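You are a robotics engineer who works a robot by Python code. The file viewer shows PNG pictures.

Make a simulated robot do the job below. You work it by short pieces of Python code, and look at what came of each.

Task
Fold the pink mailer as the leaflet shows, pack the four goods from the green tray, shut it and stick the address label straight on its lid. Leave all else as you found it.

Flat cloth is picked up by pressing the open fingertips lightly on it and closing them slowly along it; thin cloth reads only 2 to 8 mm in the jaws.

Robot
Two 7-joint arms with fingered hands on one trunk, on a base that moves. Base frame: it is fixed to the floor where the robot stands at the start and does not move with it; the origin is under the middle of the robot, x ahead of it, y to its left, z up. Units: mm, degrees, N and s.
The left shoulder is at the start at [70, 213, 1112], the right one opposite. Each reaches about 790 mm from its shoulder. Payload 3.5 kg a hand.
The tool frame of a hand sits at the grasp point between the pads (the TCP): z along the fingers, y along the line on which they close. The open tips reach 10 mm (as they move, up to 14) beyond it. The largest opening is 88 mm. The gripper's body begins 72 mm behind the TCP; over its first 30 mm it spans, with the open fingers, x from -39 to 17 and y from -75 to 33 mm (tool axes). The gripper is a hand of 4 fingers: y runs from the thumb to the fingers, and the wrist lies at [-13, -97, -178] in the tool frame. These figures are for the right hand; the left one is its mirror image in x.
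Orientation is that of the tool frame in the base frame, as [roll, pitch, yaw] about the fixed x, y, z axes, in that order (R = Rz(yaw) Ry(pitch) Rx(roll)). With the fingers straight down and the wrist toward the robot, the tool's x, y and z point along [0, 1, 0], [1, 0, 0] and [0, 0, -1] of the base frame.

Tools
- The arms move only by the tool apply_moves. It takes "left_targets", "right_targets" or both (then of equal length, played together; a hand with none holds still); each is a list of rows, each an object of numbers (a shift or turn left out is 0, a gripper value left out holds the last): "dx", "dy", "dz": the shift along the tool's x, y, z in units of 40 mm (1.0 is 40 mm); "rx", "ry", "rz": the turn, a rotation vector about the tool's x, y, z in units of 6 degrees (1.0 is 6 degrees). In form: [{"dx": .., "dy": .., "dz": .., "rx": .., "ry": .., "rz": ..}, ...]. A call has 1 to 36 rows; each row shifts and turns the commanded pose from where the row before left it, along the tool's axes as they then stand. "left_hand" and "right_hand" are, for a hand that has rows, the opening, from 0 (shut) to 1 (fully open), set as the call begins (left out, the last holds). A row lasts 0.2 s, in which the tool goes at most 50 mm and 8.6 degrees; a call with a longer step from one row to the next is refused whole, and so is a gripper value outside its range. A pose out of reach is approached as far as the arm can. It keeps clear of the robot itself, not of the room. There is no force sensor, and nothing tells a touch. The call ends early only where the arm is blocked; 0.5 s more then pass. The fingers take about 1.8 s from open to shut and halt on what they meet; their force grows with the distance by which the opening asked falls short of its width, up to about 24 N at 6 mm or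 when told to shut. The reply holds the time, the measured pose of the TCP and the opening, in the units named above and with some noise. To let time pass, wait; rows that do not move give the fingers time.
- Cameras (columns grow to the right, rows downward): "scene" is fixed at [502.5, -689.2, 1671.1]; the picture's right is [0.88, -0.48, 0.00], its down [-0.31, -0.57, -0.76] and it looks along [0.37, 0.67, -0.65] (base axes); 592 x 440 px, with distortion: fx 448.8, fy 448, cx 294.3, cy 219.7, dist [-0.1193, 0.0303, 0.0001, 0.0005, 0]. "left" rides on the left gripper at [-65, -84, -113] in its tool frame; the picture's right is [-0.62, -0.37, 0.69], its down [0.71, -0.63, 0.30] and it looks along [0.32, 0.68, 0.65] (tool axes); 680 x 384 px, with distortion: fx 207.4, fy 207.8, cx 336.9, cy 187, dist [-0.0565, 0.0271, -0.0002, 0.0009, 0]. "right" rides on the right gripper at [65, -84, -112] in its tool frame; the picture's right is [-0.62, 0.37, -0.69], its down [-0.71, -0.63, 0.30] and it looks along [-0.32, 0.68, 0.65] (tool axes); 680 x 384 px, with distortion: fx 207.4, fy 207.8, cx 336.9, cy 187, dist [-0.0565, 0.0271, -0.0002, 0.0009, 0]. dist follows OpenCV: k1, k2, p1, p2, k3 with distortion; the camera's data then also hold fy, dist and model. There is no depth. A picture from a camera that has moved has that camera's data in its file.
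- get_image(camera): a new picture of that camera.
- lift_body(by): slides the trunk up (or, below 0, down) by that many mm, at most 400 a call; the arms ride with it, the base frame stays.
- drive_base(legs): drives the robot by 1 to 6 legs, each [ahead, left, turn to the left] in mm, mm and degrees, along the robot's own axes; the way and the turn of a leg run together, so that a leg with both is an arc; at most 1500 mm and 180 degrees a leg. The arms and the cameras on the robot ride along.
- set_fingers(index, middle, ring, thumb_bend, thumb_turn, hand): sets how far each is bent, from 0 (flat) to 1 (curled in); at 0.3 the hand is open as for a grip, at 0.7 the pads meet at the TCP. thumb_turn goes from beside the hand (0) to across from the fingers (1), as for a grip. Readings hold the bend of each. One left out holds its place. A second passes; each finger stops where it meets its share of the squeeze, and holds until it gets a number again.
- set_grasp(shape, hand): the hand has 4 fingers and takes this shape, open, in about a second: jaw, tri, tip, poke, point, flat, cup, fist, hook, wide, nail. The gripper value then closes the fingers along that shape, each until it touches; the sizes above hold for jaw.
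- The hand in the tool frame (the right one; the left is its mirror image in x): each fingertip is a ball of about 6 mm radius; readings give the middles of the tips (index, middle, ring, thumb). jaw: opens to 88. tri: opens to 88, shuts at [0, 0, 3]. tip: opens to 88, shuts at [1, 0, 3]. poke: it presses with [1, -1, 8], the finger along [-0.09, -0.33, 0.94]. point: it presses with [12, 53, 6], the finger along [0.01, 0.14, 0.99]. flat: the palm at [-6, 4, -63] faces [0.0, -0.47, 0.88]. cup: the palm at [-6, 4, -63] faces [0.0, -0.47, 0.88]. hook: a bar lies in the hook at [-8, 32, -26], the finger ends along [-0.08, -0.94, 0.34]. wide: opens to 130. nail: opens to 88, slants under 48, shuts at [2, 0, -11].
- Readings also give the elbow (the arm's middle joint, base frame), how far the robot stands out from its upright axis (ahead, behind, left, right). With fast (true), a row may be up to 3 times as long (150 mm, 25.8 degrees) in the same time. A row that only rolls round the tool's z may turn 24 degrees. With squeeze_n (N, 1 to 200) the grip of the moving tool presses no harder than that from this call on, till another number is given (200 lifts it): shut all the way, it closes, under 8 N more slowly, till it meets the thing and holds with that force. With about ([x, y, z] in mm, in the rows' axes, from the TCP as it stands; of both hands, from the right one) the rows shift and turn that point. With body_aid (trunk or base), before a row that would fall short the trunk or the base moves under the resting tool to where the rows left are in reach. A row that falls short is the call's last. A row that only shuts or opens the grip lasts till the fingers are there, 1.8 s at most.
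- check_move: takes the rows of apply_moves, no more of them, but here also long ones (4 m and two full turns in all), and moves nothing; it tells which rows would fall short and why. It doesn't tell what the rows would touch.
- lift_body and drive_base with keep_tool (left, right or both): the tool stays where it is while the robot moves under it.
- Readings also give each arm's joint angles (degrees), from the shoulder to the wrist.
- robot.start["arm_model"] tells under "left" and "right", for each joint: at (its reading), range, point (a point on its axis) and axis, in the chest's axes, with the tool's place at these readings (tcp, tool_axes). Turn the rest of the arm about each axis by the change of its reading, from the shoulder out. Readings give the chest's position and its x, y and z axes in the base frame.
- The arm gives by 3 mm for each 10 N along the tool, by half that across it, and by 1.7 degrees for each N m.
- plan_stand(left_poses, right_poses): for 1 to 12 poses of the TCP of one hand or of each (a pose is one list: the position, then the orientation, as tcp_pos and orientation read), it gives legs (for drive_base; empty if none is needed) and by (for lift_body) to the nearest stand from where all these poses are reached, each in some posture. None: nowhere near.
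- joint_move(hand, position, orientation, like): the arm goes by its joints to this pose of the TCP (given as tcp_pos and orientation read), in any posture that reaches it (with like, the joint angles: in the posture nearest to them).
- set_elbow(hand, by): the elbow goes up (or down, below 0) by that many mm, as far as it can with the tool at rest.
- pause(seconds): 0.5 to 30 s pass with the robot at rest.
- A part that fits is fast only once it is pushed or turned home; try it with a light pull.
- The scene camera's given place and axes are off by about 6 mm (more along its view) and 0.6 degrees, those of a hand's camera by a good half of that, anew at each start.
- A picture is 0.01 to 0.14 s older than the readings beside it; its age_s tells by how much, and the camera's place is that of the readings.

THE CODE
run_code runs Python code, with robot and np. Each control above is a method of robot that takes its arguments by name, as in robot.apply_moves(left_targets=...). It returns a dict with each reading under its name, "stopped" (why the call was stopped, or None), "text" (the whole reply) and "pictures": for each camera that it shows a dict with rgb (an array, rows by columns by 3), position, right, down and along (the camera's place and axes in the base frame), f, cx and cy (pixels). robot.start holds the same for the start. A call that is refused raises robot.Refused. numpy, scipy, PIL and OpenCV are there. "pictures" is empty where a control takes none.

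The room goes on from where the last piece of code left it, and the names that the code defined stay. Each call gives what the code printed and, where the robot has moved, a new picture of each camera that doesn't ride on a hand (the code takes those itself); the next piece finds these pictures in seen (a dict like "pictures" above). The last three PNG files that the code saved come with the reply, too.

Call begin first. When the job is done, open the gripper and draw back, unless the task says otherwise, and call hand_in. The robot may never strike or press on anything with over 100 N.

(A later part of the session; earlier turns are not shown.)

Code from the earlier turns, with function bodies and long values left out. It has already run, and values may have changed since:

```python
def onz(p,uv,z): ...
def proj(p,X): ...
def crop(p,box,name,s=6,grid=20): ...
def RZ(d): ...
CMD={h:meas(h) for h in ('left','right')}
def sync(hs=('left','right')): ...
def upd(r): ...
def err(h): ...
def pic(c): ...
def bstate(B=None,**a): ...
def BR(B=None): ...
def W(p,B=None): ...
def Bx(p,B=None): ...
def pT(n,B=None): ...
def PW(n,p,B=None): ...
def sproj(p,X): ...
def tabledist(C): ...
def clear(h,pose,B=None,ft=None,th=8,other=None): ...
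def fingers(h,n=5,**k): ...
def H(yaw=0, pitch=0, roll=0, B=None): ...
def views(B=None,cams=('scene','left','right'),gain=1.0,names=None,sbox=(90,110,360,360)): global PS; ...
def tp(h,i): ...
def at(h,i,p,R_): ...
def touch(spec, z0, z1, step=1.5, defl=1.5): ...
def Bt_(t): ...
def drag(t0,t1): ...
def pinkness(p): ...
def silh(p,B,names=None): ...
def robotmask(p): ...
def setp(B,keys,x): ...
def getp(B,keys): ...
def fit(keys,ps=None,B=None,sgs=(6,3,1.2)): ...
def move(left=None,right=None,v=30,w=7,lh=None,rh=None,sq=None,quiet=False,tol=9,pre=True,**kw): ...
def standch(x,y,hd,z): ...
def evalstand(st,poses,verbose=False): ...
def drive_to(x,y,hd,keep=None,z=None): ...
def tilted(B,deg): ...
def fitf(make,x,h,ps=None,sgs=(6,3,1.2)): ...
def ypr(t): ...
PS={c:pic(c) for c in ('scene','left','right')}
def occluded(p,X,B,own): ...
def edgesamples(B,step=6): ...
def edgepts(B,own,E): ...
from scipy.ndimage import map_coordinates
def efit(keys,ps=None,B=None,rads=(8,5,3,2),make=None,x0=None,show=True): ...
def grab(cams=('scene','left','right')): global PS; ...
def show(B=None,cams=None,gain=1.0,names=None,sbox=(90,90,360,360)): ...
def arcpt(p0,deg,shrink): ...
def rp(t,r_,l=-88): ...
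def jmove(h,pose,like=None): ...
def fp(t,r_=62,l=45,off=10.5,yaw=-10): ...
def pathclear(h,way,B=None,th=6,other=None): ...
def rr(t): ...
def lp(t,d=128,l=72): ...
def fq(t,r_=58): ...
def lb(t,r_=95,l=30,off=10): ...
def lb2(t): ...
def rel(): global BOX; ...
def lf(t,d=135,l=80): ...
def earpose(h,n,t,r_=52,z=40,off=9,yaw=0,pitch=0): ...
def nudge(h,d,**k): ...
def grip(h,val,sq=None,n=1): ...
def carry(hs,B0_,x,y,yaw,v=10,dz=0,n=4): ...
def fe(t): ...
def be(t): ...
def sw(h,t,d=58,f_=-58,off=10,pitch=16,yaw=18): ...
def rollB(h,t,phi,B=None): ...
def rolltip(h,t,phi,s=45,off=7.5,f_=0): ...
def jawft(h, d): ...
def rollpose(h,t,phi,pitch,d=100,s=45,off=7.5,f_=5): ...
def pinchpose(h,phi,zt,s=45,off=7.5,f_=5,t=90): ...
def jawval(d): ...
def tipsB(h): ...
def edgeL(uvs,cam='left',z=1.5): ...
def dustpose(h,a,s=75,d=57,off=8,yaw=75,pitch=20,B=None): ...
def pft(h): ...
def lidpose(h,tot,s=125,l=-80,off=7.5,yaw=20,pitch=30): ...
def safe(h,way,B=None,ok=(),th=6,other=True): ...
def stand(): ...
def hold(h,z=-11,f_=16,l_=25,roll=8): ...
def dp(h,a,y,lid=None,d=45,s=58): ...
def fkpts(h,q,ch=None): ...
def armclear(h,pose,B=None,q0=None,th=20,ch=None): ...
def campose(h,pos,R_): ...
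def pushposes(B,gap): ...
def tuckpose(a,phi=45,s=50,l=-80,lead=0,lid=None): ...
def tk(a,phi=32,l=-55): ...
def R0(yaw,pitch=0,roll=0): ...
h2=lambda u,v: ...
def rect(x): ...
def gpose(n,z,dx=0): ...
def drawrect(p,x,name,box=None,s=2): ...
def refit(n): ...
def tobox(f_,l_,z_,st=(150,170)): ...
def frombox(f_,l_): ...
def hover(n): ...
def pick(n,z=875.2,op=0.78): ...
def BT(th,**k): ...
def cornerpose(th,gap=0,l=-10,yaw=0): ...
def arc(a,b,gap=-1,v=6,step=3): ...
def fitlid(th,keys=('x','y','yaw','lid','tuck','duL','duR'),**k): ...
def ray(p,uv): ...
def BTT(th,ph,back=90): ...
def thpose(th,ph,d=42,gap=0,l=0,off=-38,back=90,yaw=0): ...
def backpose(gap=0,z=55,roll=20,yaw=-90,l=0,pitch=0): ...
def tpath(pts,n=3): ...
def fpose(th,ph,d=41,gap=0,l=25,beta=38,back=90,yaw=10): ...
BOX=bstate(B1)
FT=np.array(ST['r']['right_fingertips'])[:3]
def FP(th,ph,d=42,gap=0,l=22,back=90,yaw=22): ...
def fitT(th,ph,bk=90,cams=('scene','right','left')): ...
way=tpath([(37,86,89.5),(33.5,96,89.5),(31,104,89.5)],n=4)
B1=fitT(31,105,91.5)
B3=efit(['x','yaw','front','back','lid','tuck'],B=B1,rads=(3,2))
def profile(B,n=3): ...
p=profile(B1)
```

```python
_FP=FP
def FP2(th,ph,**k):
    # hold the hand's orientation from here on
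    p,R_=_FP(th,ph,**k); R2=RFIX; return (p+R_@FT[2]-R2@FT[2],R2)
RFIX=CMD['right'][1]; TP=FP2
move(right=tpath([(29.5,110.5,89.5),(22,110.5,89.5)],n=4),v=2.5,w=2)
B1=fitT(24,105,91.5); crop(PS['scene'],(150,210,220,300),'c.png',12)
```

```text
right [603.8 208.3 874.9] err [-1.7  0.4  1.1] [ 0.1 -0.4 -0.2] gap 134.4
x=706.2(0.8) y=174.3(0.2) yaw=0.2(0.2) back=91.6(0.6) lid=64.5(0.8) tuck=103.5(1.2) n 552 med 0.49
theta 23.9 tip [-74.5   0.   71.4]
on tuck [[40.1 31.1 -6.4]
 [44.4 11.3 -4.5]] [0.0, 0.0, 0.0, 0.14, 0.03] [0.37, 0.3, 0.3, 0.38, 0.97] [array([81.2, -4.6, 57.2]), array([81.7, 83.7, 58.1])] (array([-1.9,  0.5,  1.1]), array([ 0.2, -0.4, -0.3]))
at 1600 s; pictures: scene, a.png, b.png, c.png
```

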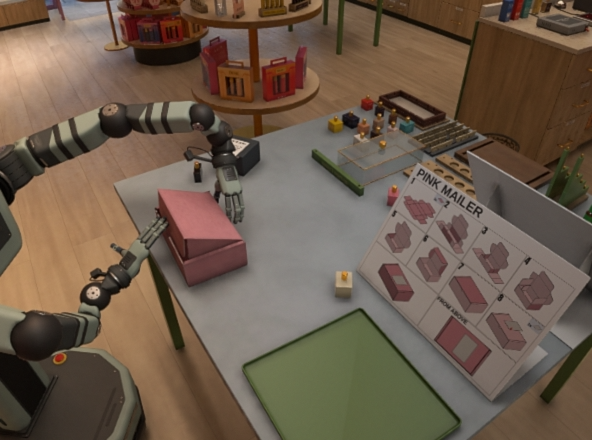

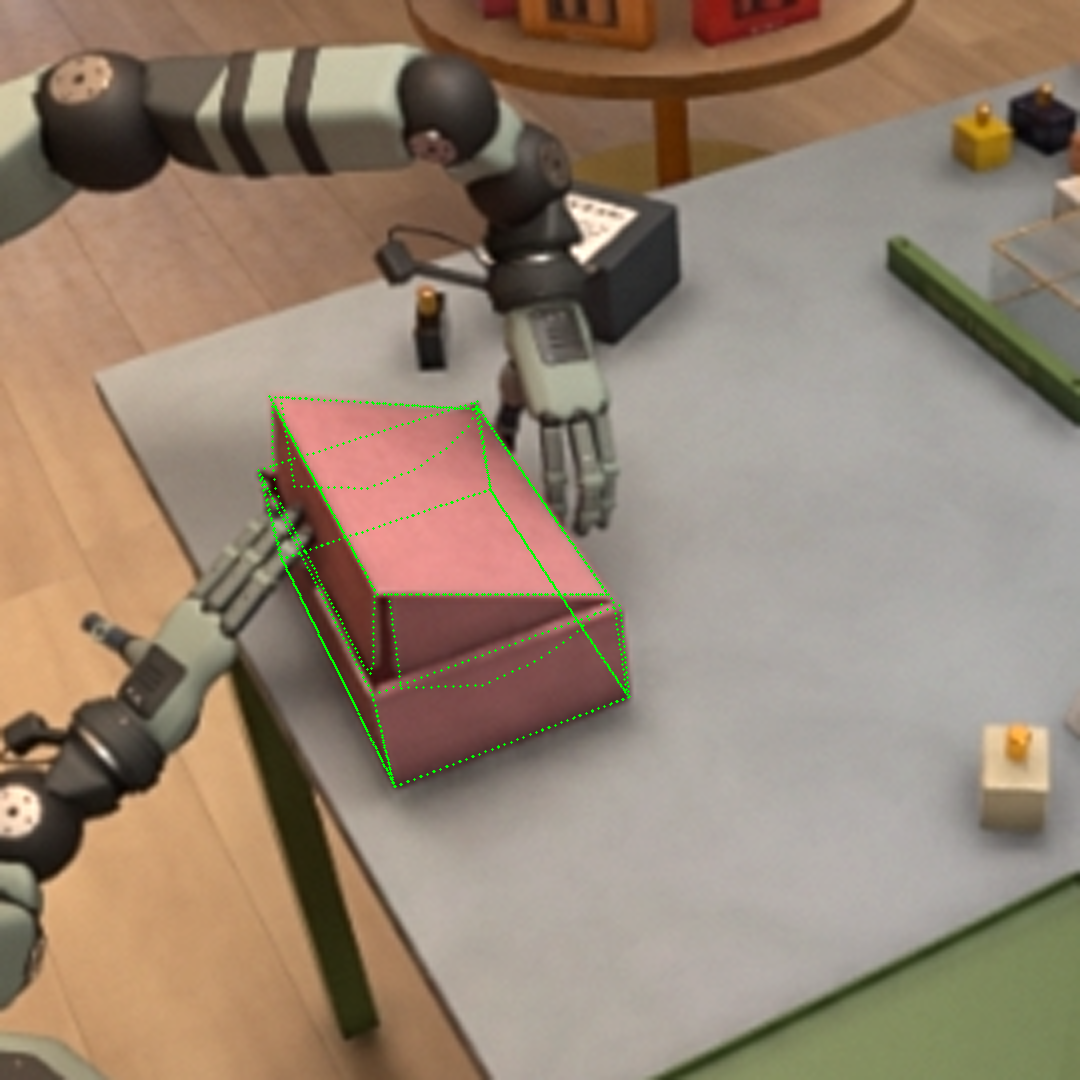

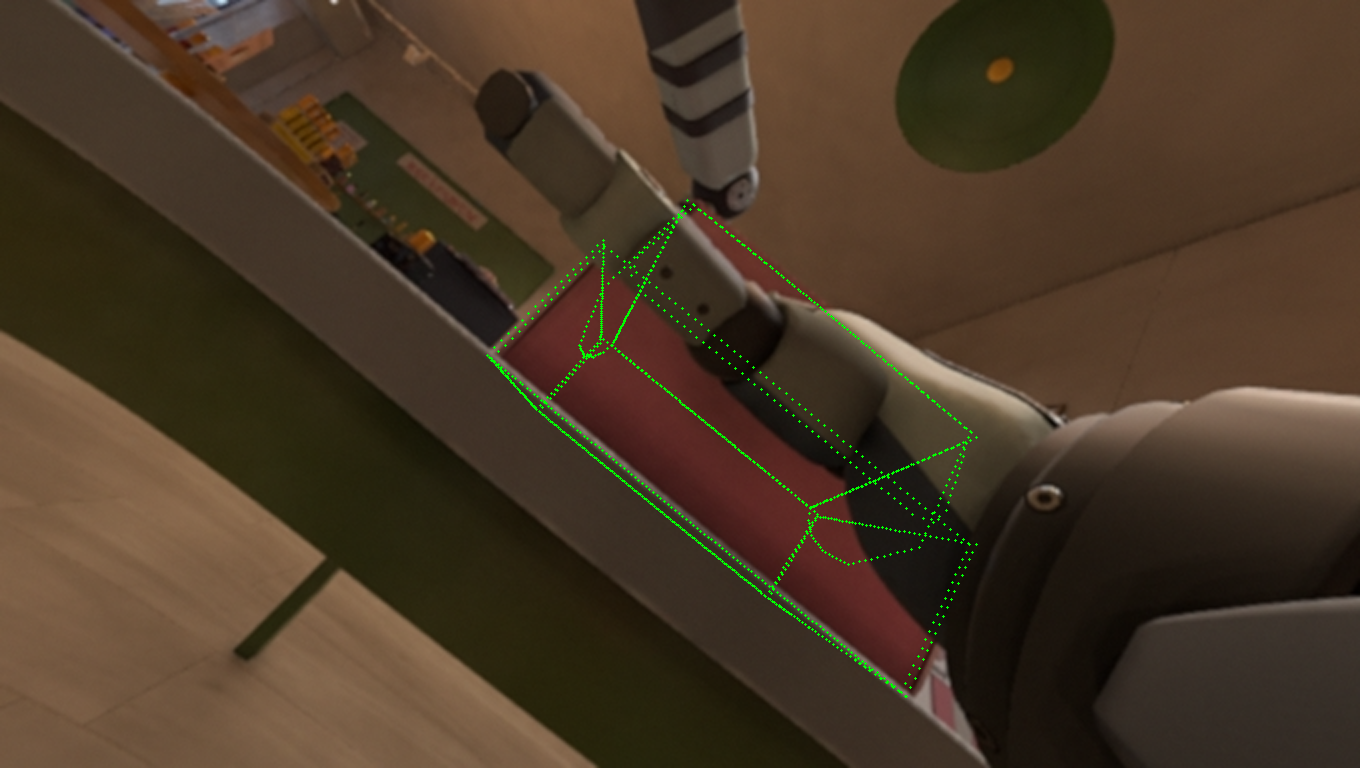

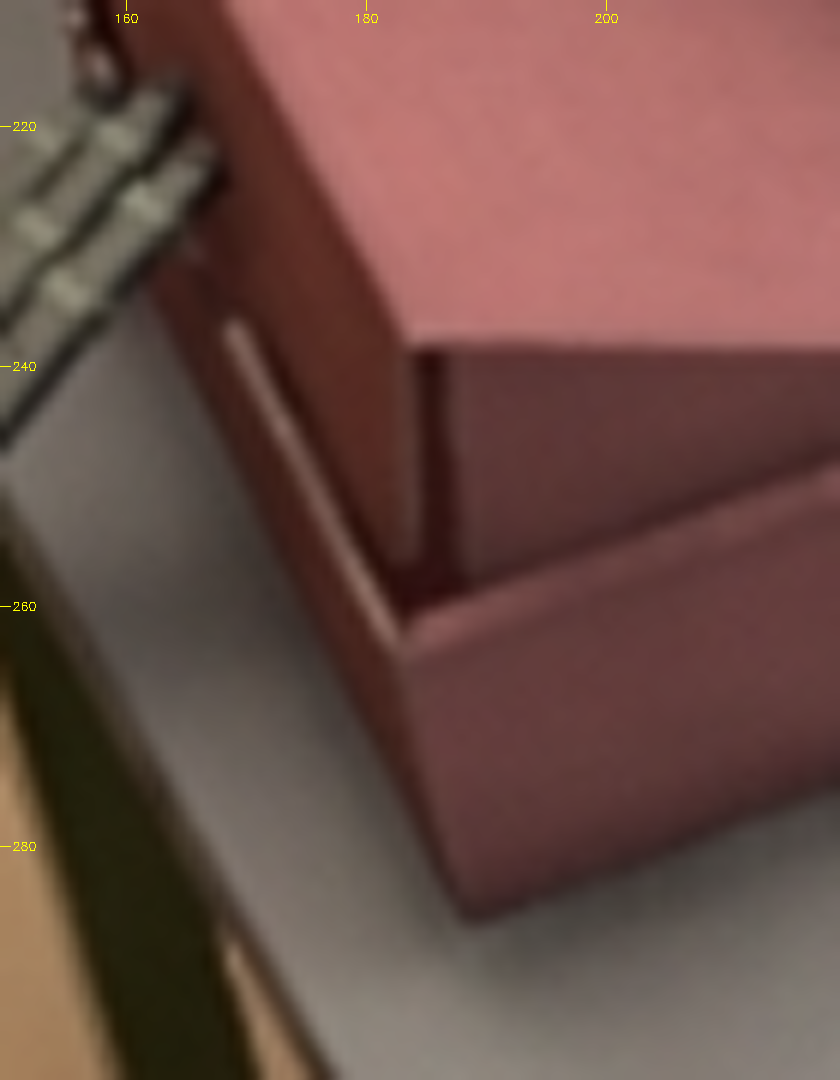

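```python
move(right=tpath([(22,110.5,89.5),(17.6,108.5,89.5)],n=3),v=2.5,w=2); print(tipsB('right')[:3])
B1=fitT(19.5,103,91.5); s1=PS['scene']
nudge('right',RZ(BOX['yaw'])@[-7,0,-1],v=1.5)
B2=fitT(19.5,101,91.5); crop(s1,(150,210,220,300),'b.png',12); crop(PS['scene'],(150,210,220,300),'c.png',12)
```

```text
right [602.6 208.9 864.3] err [-0.8  1.   1.5] [ 0.2 -0.4 -0.2] gap 134.4
[array([-86.1,  47.3,  82.7]), array([-73.2,  30.9,  88. ]), array([-72.3,  13. ,  84.3])]
x=706.7(0.6) y=174.2(0.2) yaw=0.2(0.2) back=92.0(0.5) lid=68.2(0.8) tuck=104.2(1.1) n 497 med 0.5
theta 19.8 tip [-73.2  -0.   60.7]
on tuck [[41.9 30.2 -6.4]
 [45.  12.4 -7. ]] [0.0, 0.0, 0.0, 0.14, 0.03] [0.37, 0.3, 0.3, 0.38, 0.97] [array([81.2, -4.6, 55.4]), array([81.8, 83.8, 58.2])] (array([-1. ,  1. ,  1.6]), array([ 0.3, -0.5, -0.3]))
right [597.  208.  862.6] err [0.6 0.2 0.8] [ 0.2  0.  -0.2] gap 134.4
x=705.5(0.7) y=174.3(0.2) yaw=0.6(0.2) back=91.7(0.6) lid=69.0(0.8) tuck=104.3(1.0) n 516 med 0.47
theta 19.3 tip [-72.6   0.   59.2]
on tuck [[42.7 30.1 -9.9]
 [46.7 12.3 -8.9]] [0.0, 0.0, 0.0, 0.14, 0.03] [0.33, 0.3, 0.3, 0.38, 0.97] [array([81.6, -8.8, 56. ]), array([80.8, 84.7, 58.7])] (array([0.6, 0.3, 0.9]), array([ 0.2,  0. , -0.2]))
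at 1613 s; pictures: scene, a.png, b.png, c.png
```

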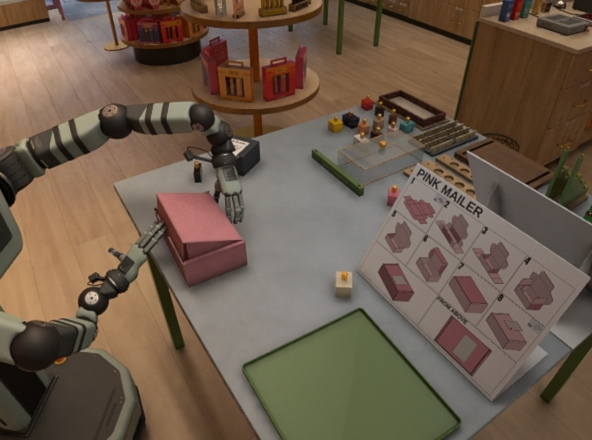

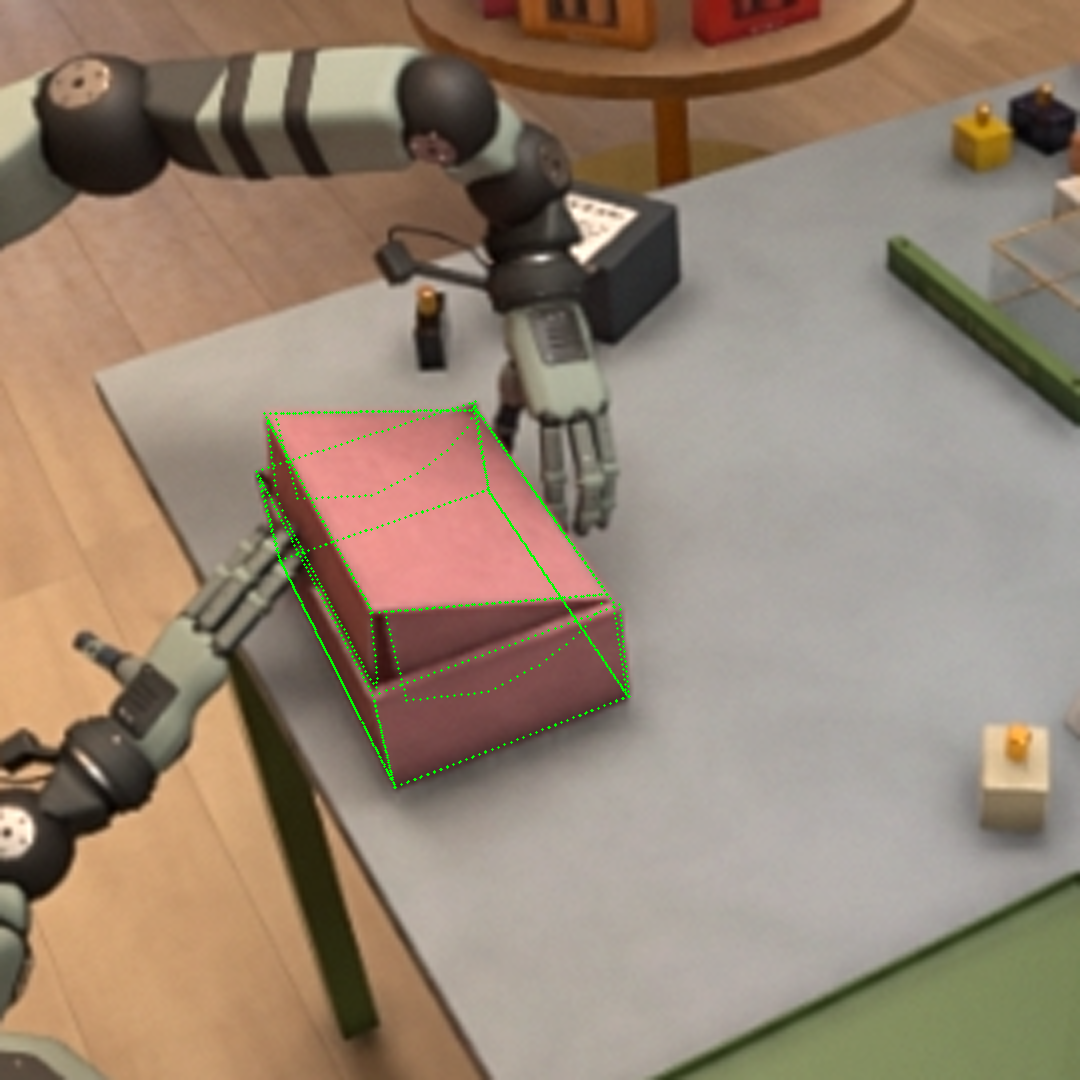

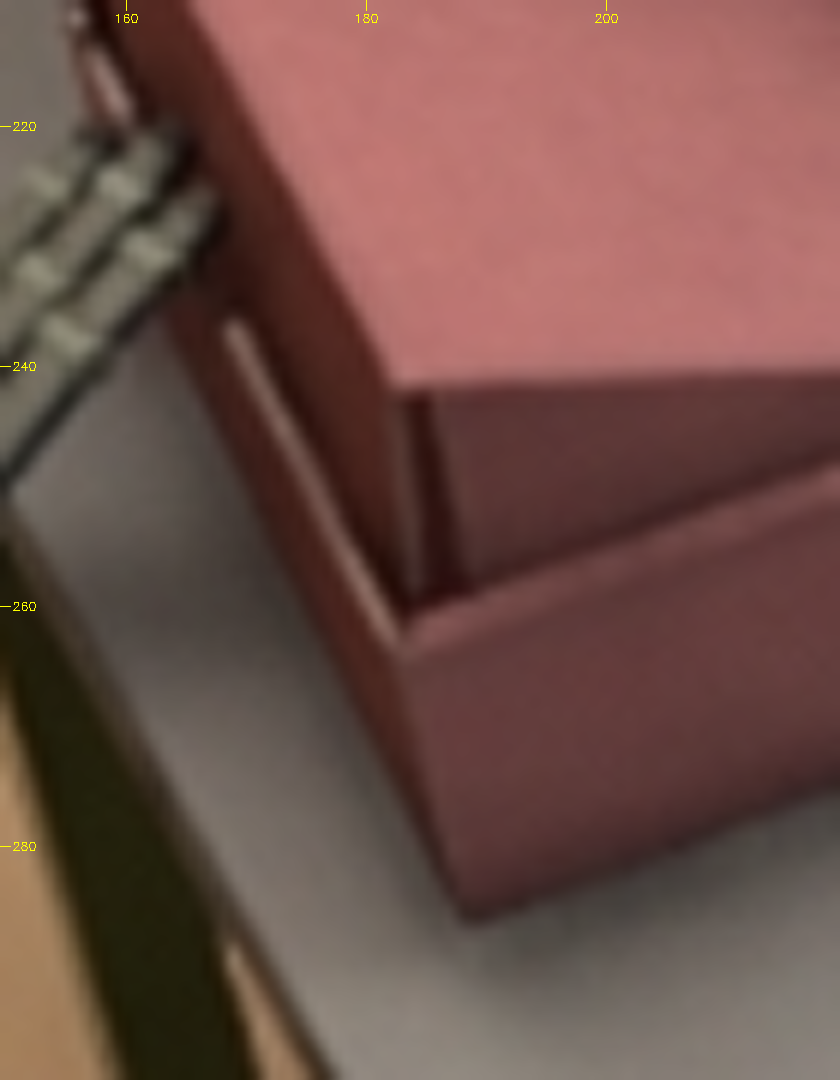

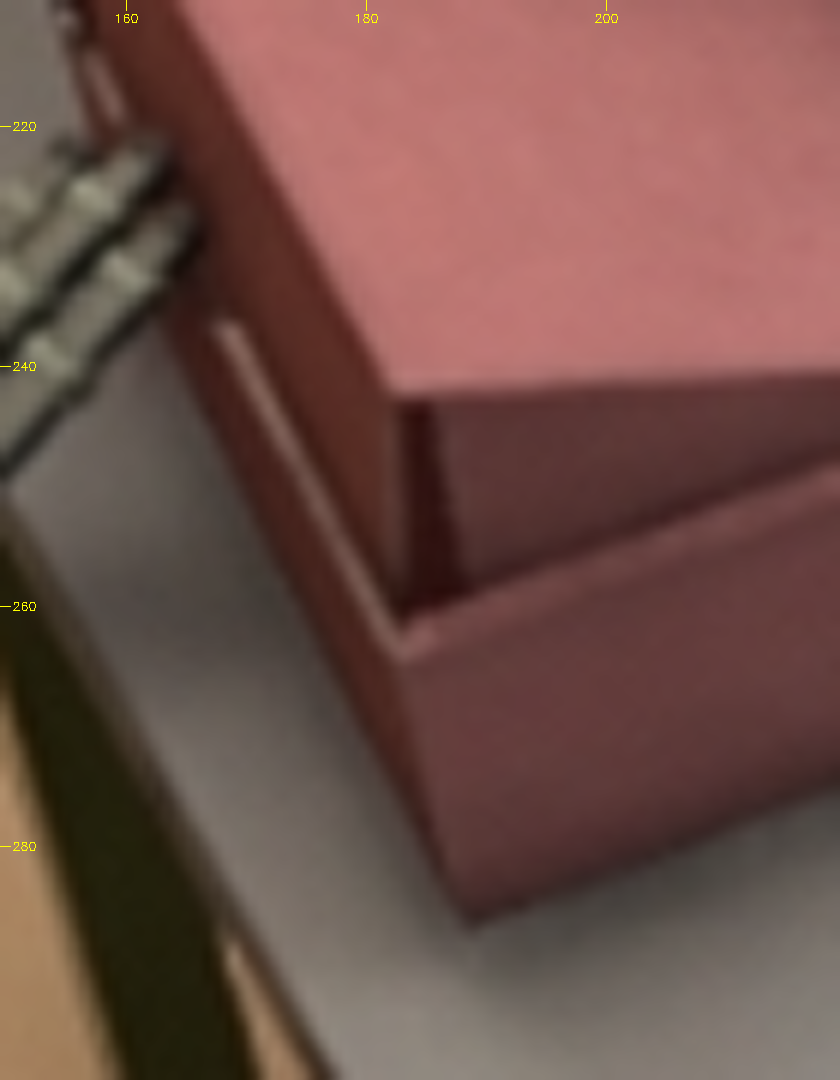

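```python
nudge('right',RZ(BOX['yaw'])@[-8,0,0],v=1.5)
B2=fitT(19.5,100,91.5); crop(PS['scene'],(150,210,220,300),'c.png',12); p=profile(B2)
```

```text
right [588.7 209.1 863. ] err [0.3 1.3 1.2] [ 0.3 -0.1 -0.3] gap 134.4
x=705.7(0.7) y=174.3(0.2) yaw=0.6(0.2) back=91.8(0.6) lid=69.0(0.8) tuck=104.0(1.0) n 535 med 0.48
theta 19.3 tip [-73.    0.   59.2]
on tuck [[ 43.2  31.  -17.9]
 [ 48.1  12.9 -17.1]] [0.0, 0.0, 0.0, 0.14, 0.03] [0.31, 0.3, 0.3, 0.33, 0.97] [array([ 82.4, -11.1,  57.6]), array([81.7, 87.2, 58.5])] (array([0.5, 1.1, 1.1]), array([ 0.3, -0.1, -0.2]))
-90:64/44 -89:60/36 -88:60/33 -87:63/33 -86:67/34 -85:69/35 -84:69/35 -83:70/36 -82:73/40 -81:82/50 -80:96/64 -79:110/79 -78:114/83 -77:105/75 -76:89/57 -75:74/42 -74:67/34 -73:68/33 -72:73/36 -71:78/40 -70:82/42 -69:84/43 -68:85/44 -67:86/45 -66:87/46 -65:88/47 -64:87/47 -63:86/47 -62:85/46 -61:83/45 -60:80/42 -59:77/40 -58:74/37 -57:74/36 -56:77/39 -55:83/44 -54:93/52 -53:102/61 -52:110/67 -51:116/72
at 1616 s; pictures: scene, a.png, b.png, c.png
```

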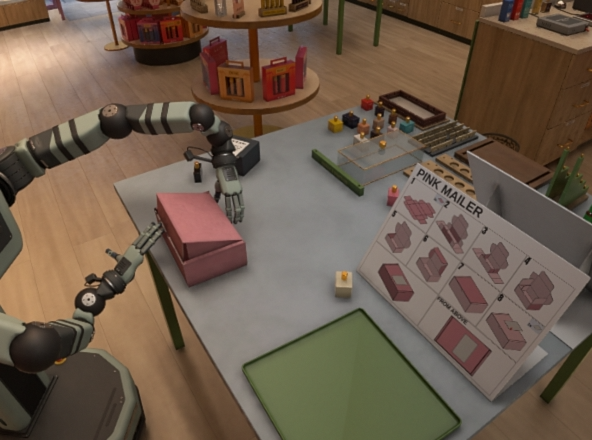

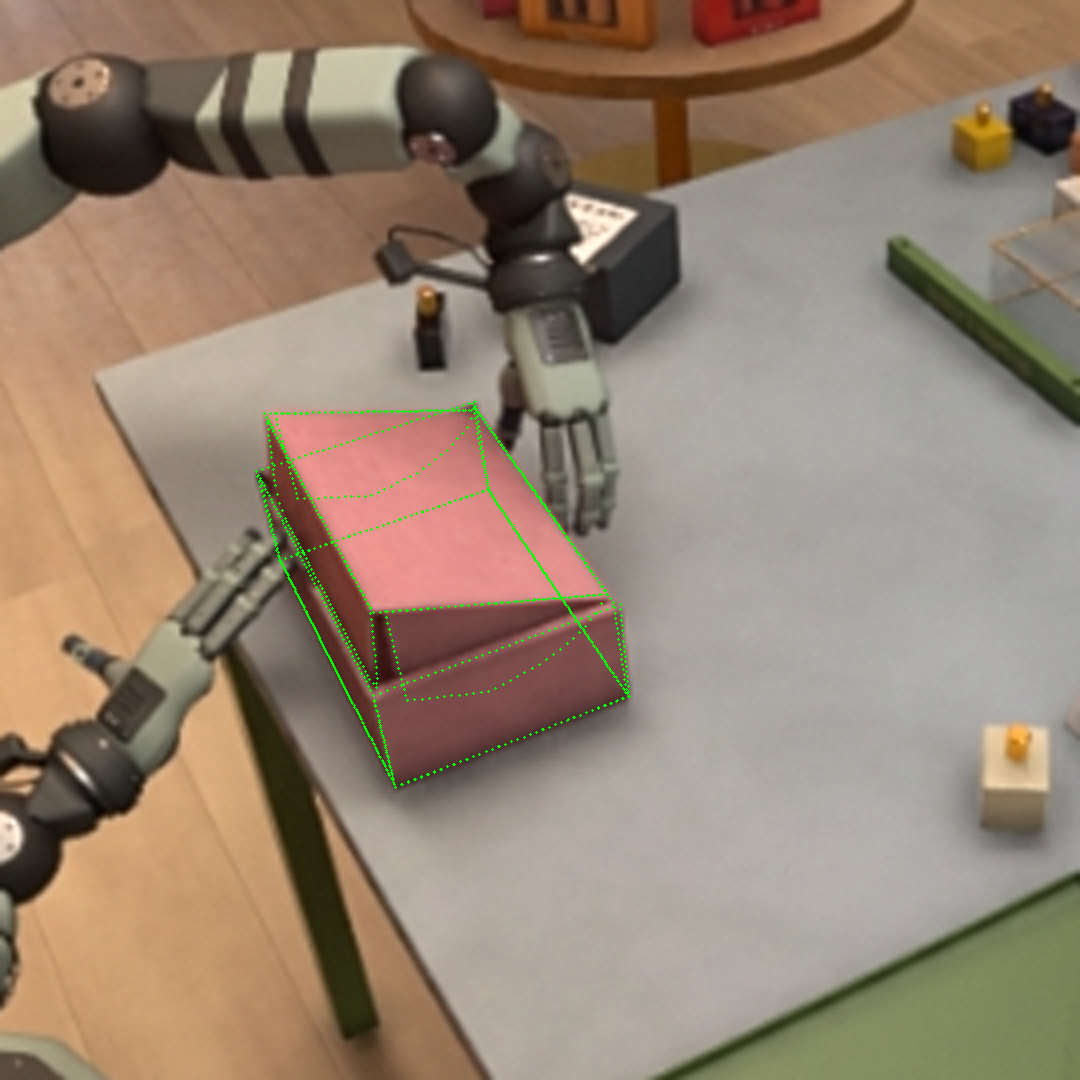

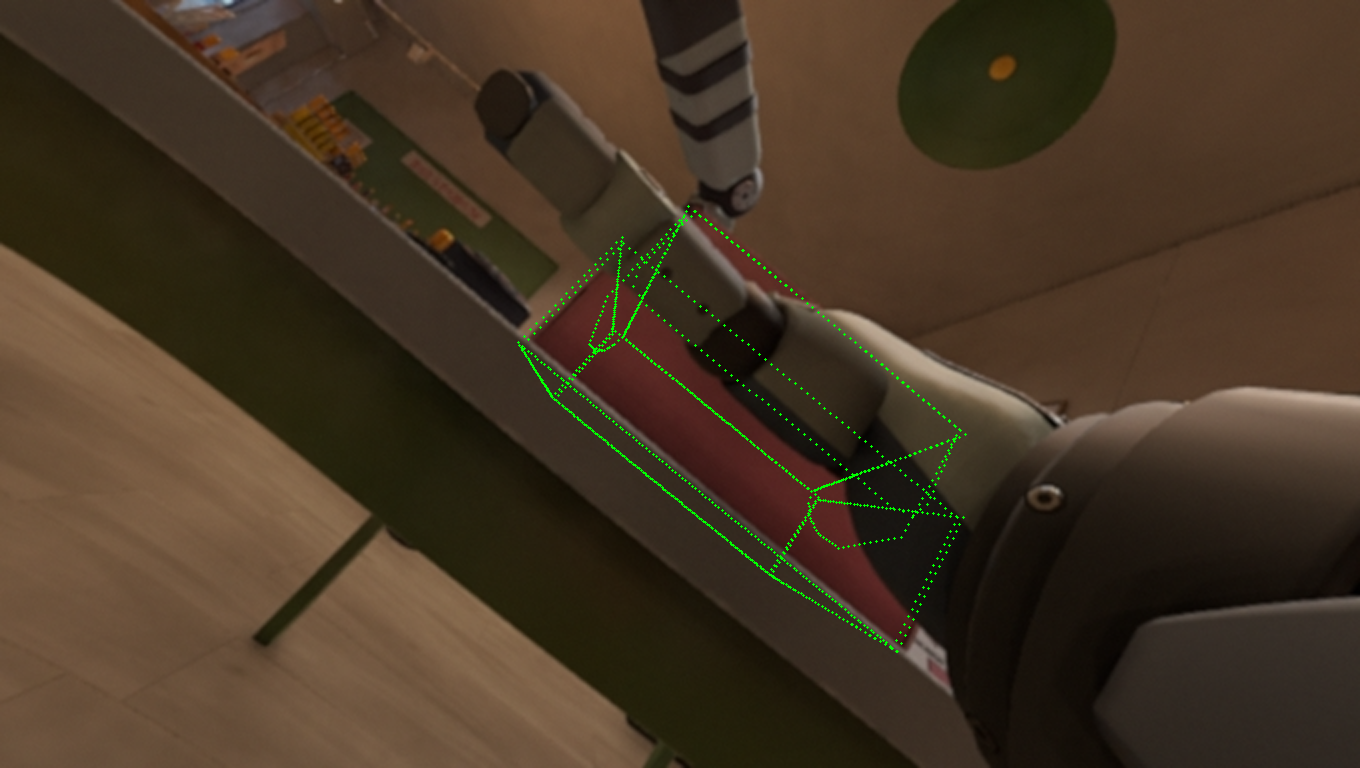

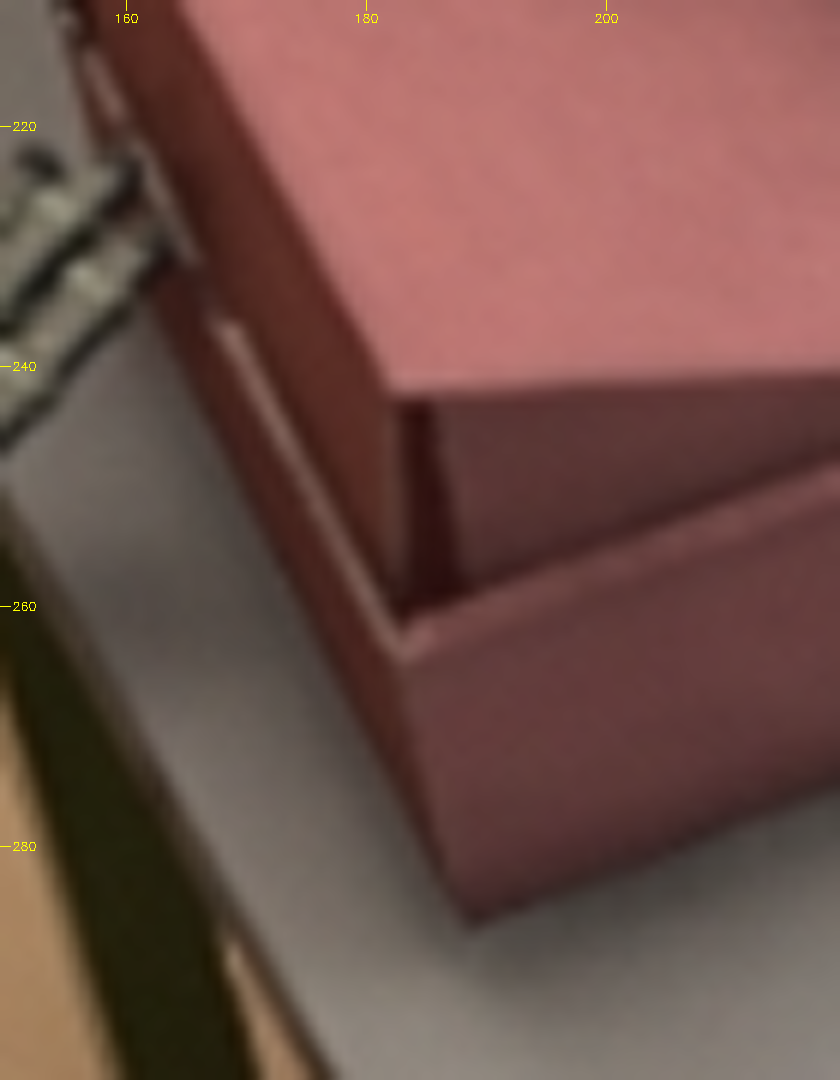

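```python
BOX=bstate(B2,tuck=102)
def LP(th,gap=0,s=131,l=10,gam=28,yaw=15):
    B=bstate(BOX,lid=180-th-BOX['a']['back']); Rt,_=pT('lid',B); R_=H(yaw,39-gam)
    X=FT@R_.T@Rt; i=X[:,2].argmax(); c=np.array([X[i,0],X[1,1],X[i,2]])
    return (PW('lid',np.array([156+s,l,-1.5-6-gap])-c,B),R_)
p,R_=CMD['right']
way=[(p+[-20,0,10],R_),(p+[-25,0,95],H(20,45)),(LP(19,gap=30)[0]+[-20,0,0],LP(19)[1]),LP(19,gap=6)]
print(safe('right',way,th=5)); print(evalstand(stand(),[('right',w_) for w_ in way+[LP(0)]],verbose=True))
move(right=way[:-1],v=14,w=5); sync(['right']); move(right=way[-1],v=7)
B2=fitT(19.3,102,91.5); print(tipsB('right'))
```

```text
{}
right [  79.     7.4   40.8  107.4  -74.9   30.  -121.5] 0.0 9
right [109.5  14.7  55.1 126.  -23.1  49.9 -81.4] 0.0 18
right [136.6   5.4  62.1 108.   27.3   3.8 -28.1] 0.0 28
right [133.2   3.3  60.3 105.7  25.8   6.  -29.8] 0.0 26
right [129.7   3.9  57.6 113.2  24.2  15.7 -29.7] 0.0 27
9.112882461966834
right [579.2 169.2 986.7] err [0.1 0.4 1.8] [ 0.4  0.2 -0.3] gap 134.4
right [591.5 169.8 962.5] err [0.2 1.1 0.3] [ 0.1 -0.2  0.3] gap 134.4
x=705.6(0.5) y=174.3(0.2) yaw=0.5(0.2) back=91.7(0.4) lid=68.9(0.7) tuck=91.4(1.1) n 499 med 0.41
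theta 19.3 tip [-87.7   0.   62.8]
on tuck [[-16.4   9.2  30.1]
 [-18.   -9.3  27.4]] [0.0, 0.0, 0.0, 0.14, 0.03] [0.31, 0.3, 0.3, 0.33, 0.97] [array([ 81.5, -12.2,  57.6]), array([81.6, 86.1, 58.5])] (array([0.2, 1.2, 0.4]), array([ 0.1, -0.2,  0.3]))
[array([-45.,  26., 135.]), array([-31.4,   9.3, 134.3]), array([-33.5,  -9.2, 136.7]), array([-183.6,   72.1,  166.3])]
at 1622 s; pictures: scene, a.png, b.png, c.png
```

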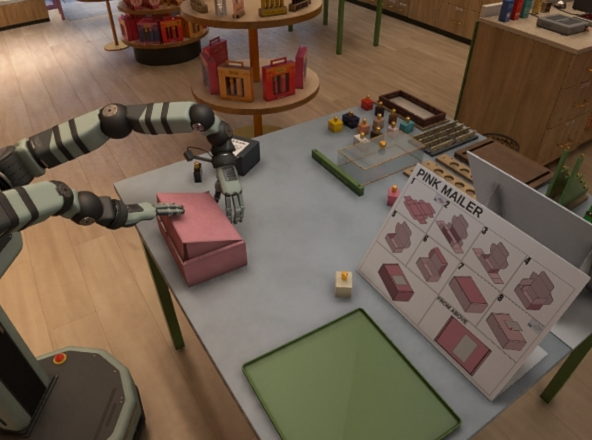

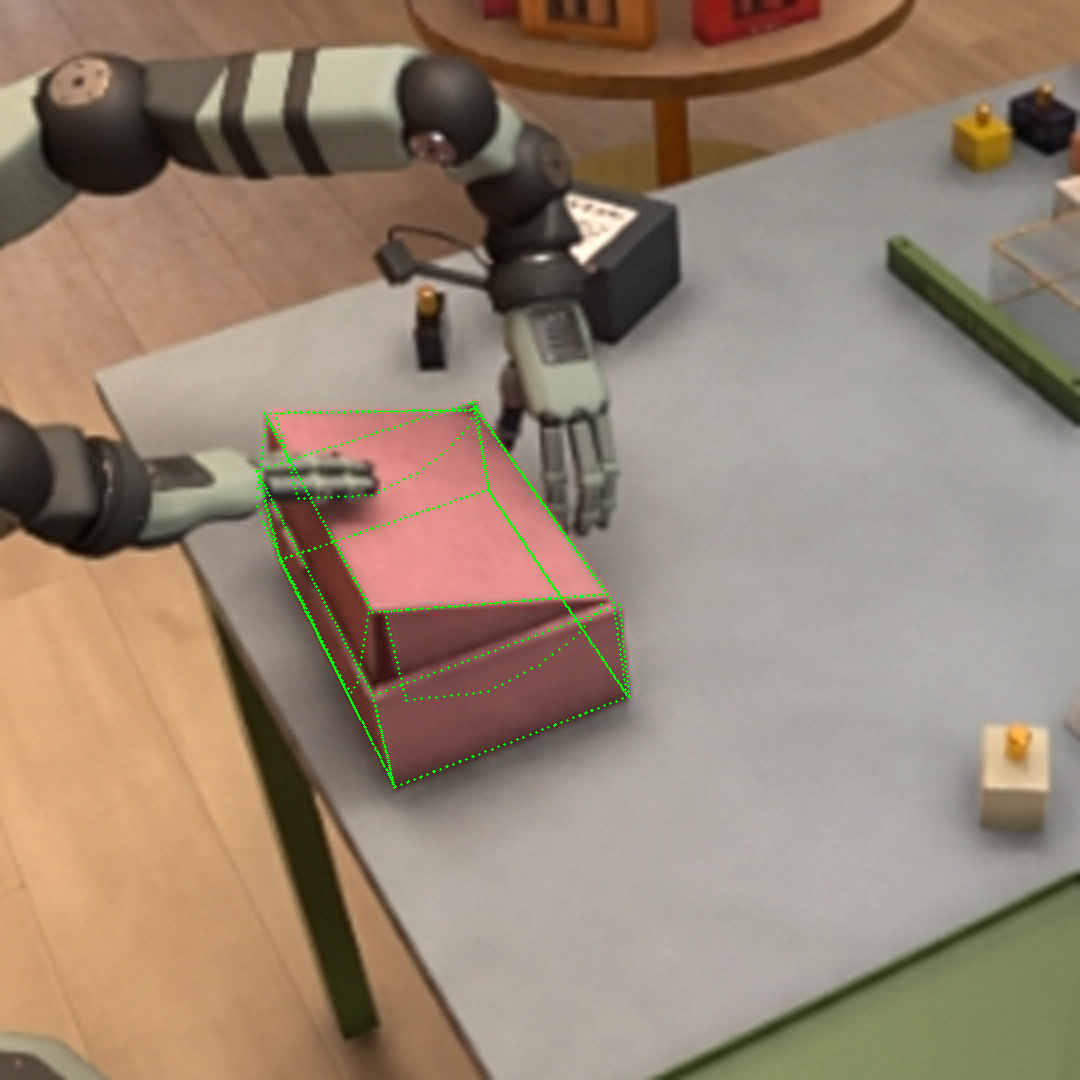

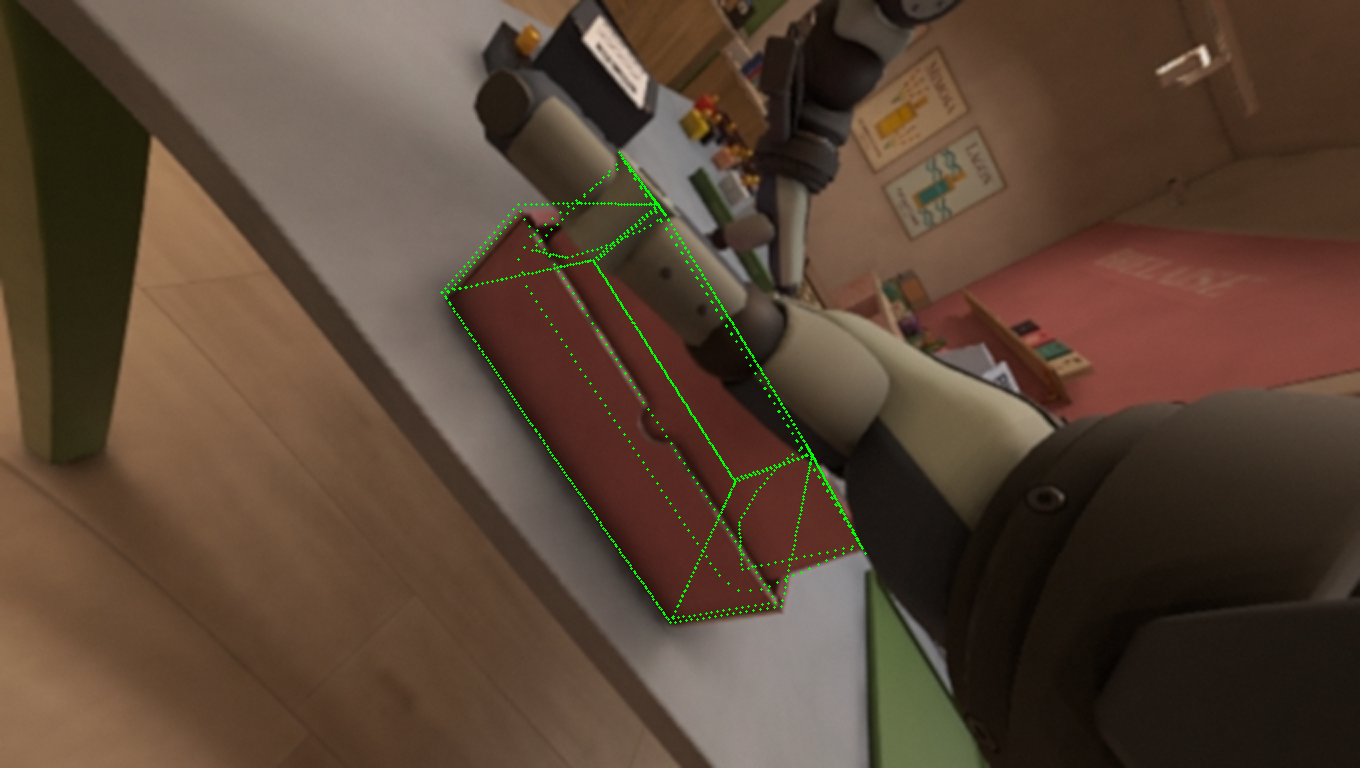

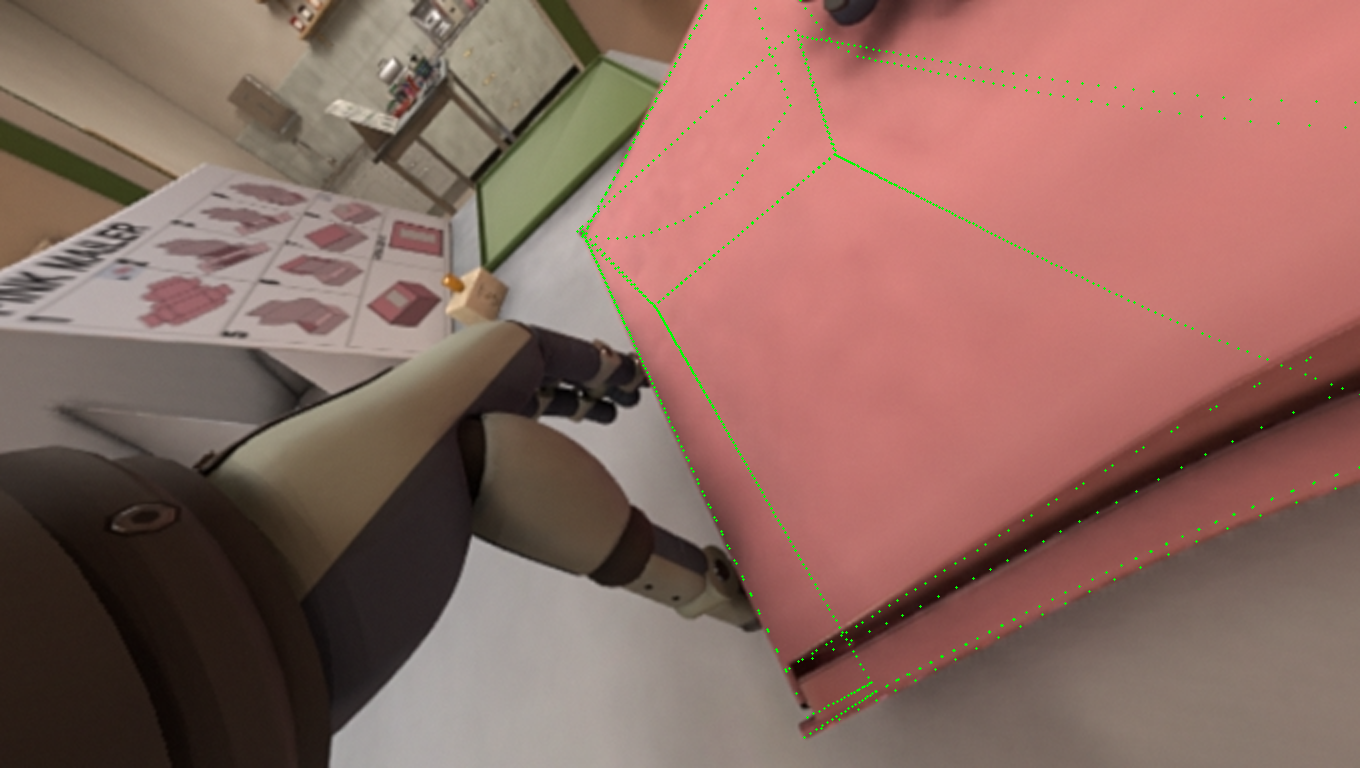

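```python
move(right=[LP(t) for t in np.linspace(19.3,4,6)],v=3.5)
def fitL(th,bk=91.5,keys=('x','y','yaw','back','lid'),cams=('scene','right','left')):
    upd(robot.pause(seconds=0.5)); grab(); B=efit(list(keys),B=BTT(th,90+th*.5,bk),rads=(5,3,2)); print('theta',round(180-B['a']['back']-B['a']['lid'],1))
    show(B,cams=cams,names=['base','front','back','lid','soL','soR']); print(tipsB('right')[:3],err('right')); return B
B2=fitL(4); crop(PS['scene'],(140,170,260,300),'c.png',8)
```

```text
right [566.5 168.4 922.9] err [ 0.2 -0.1 -2.2] [ 0.1 -0.3  0.3] gap 134.7
x=705.9(0.5) y=174.2(0.2) yaw=0.4(0.2) back=92.6(0.6) lid=82.0(0.6) n 577 med 0.51
theta 5.4
[array([-68.9,  23.9,  95.9]), array([-54.6,   8.8,  94.9]), array([-58.5, -10.5,  97. ])] (array([ 0.3, -0.2, -2.3]), array([ 0.1, -0.3,  0.3]))
at 1626 s; pictures: scene, a.png, b.png, c.png
```

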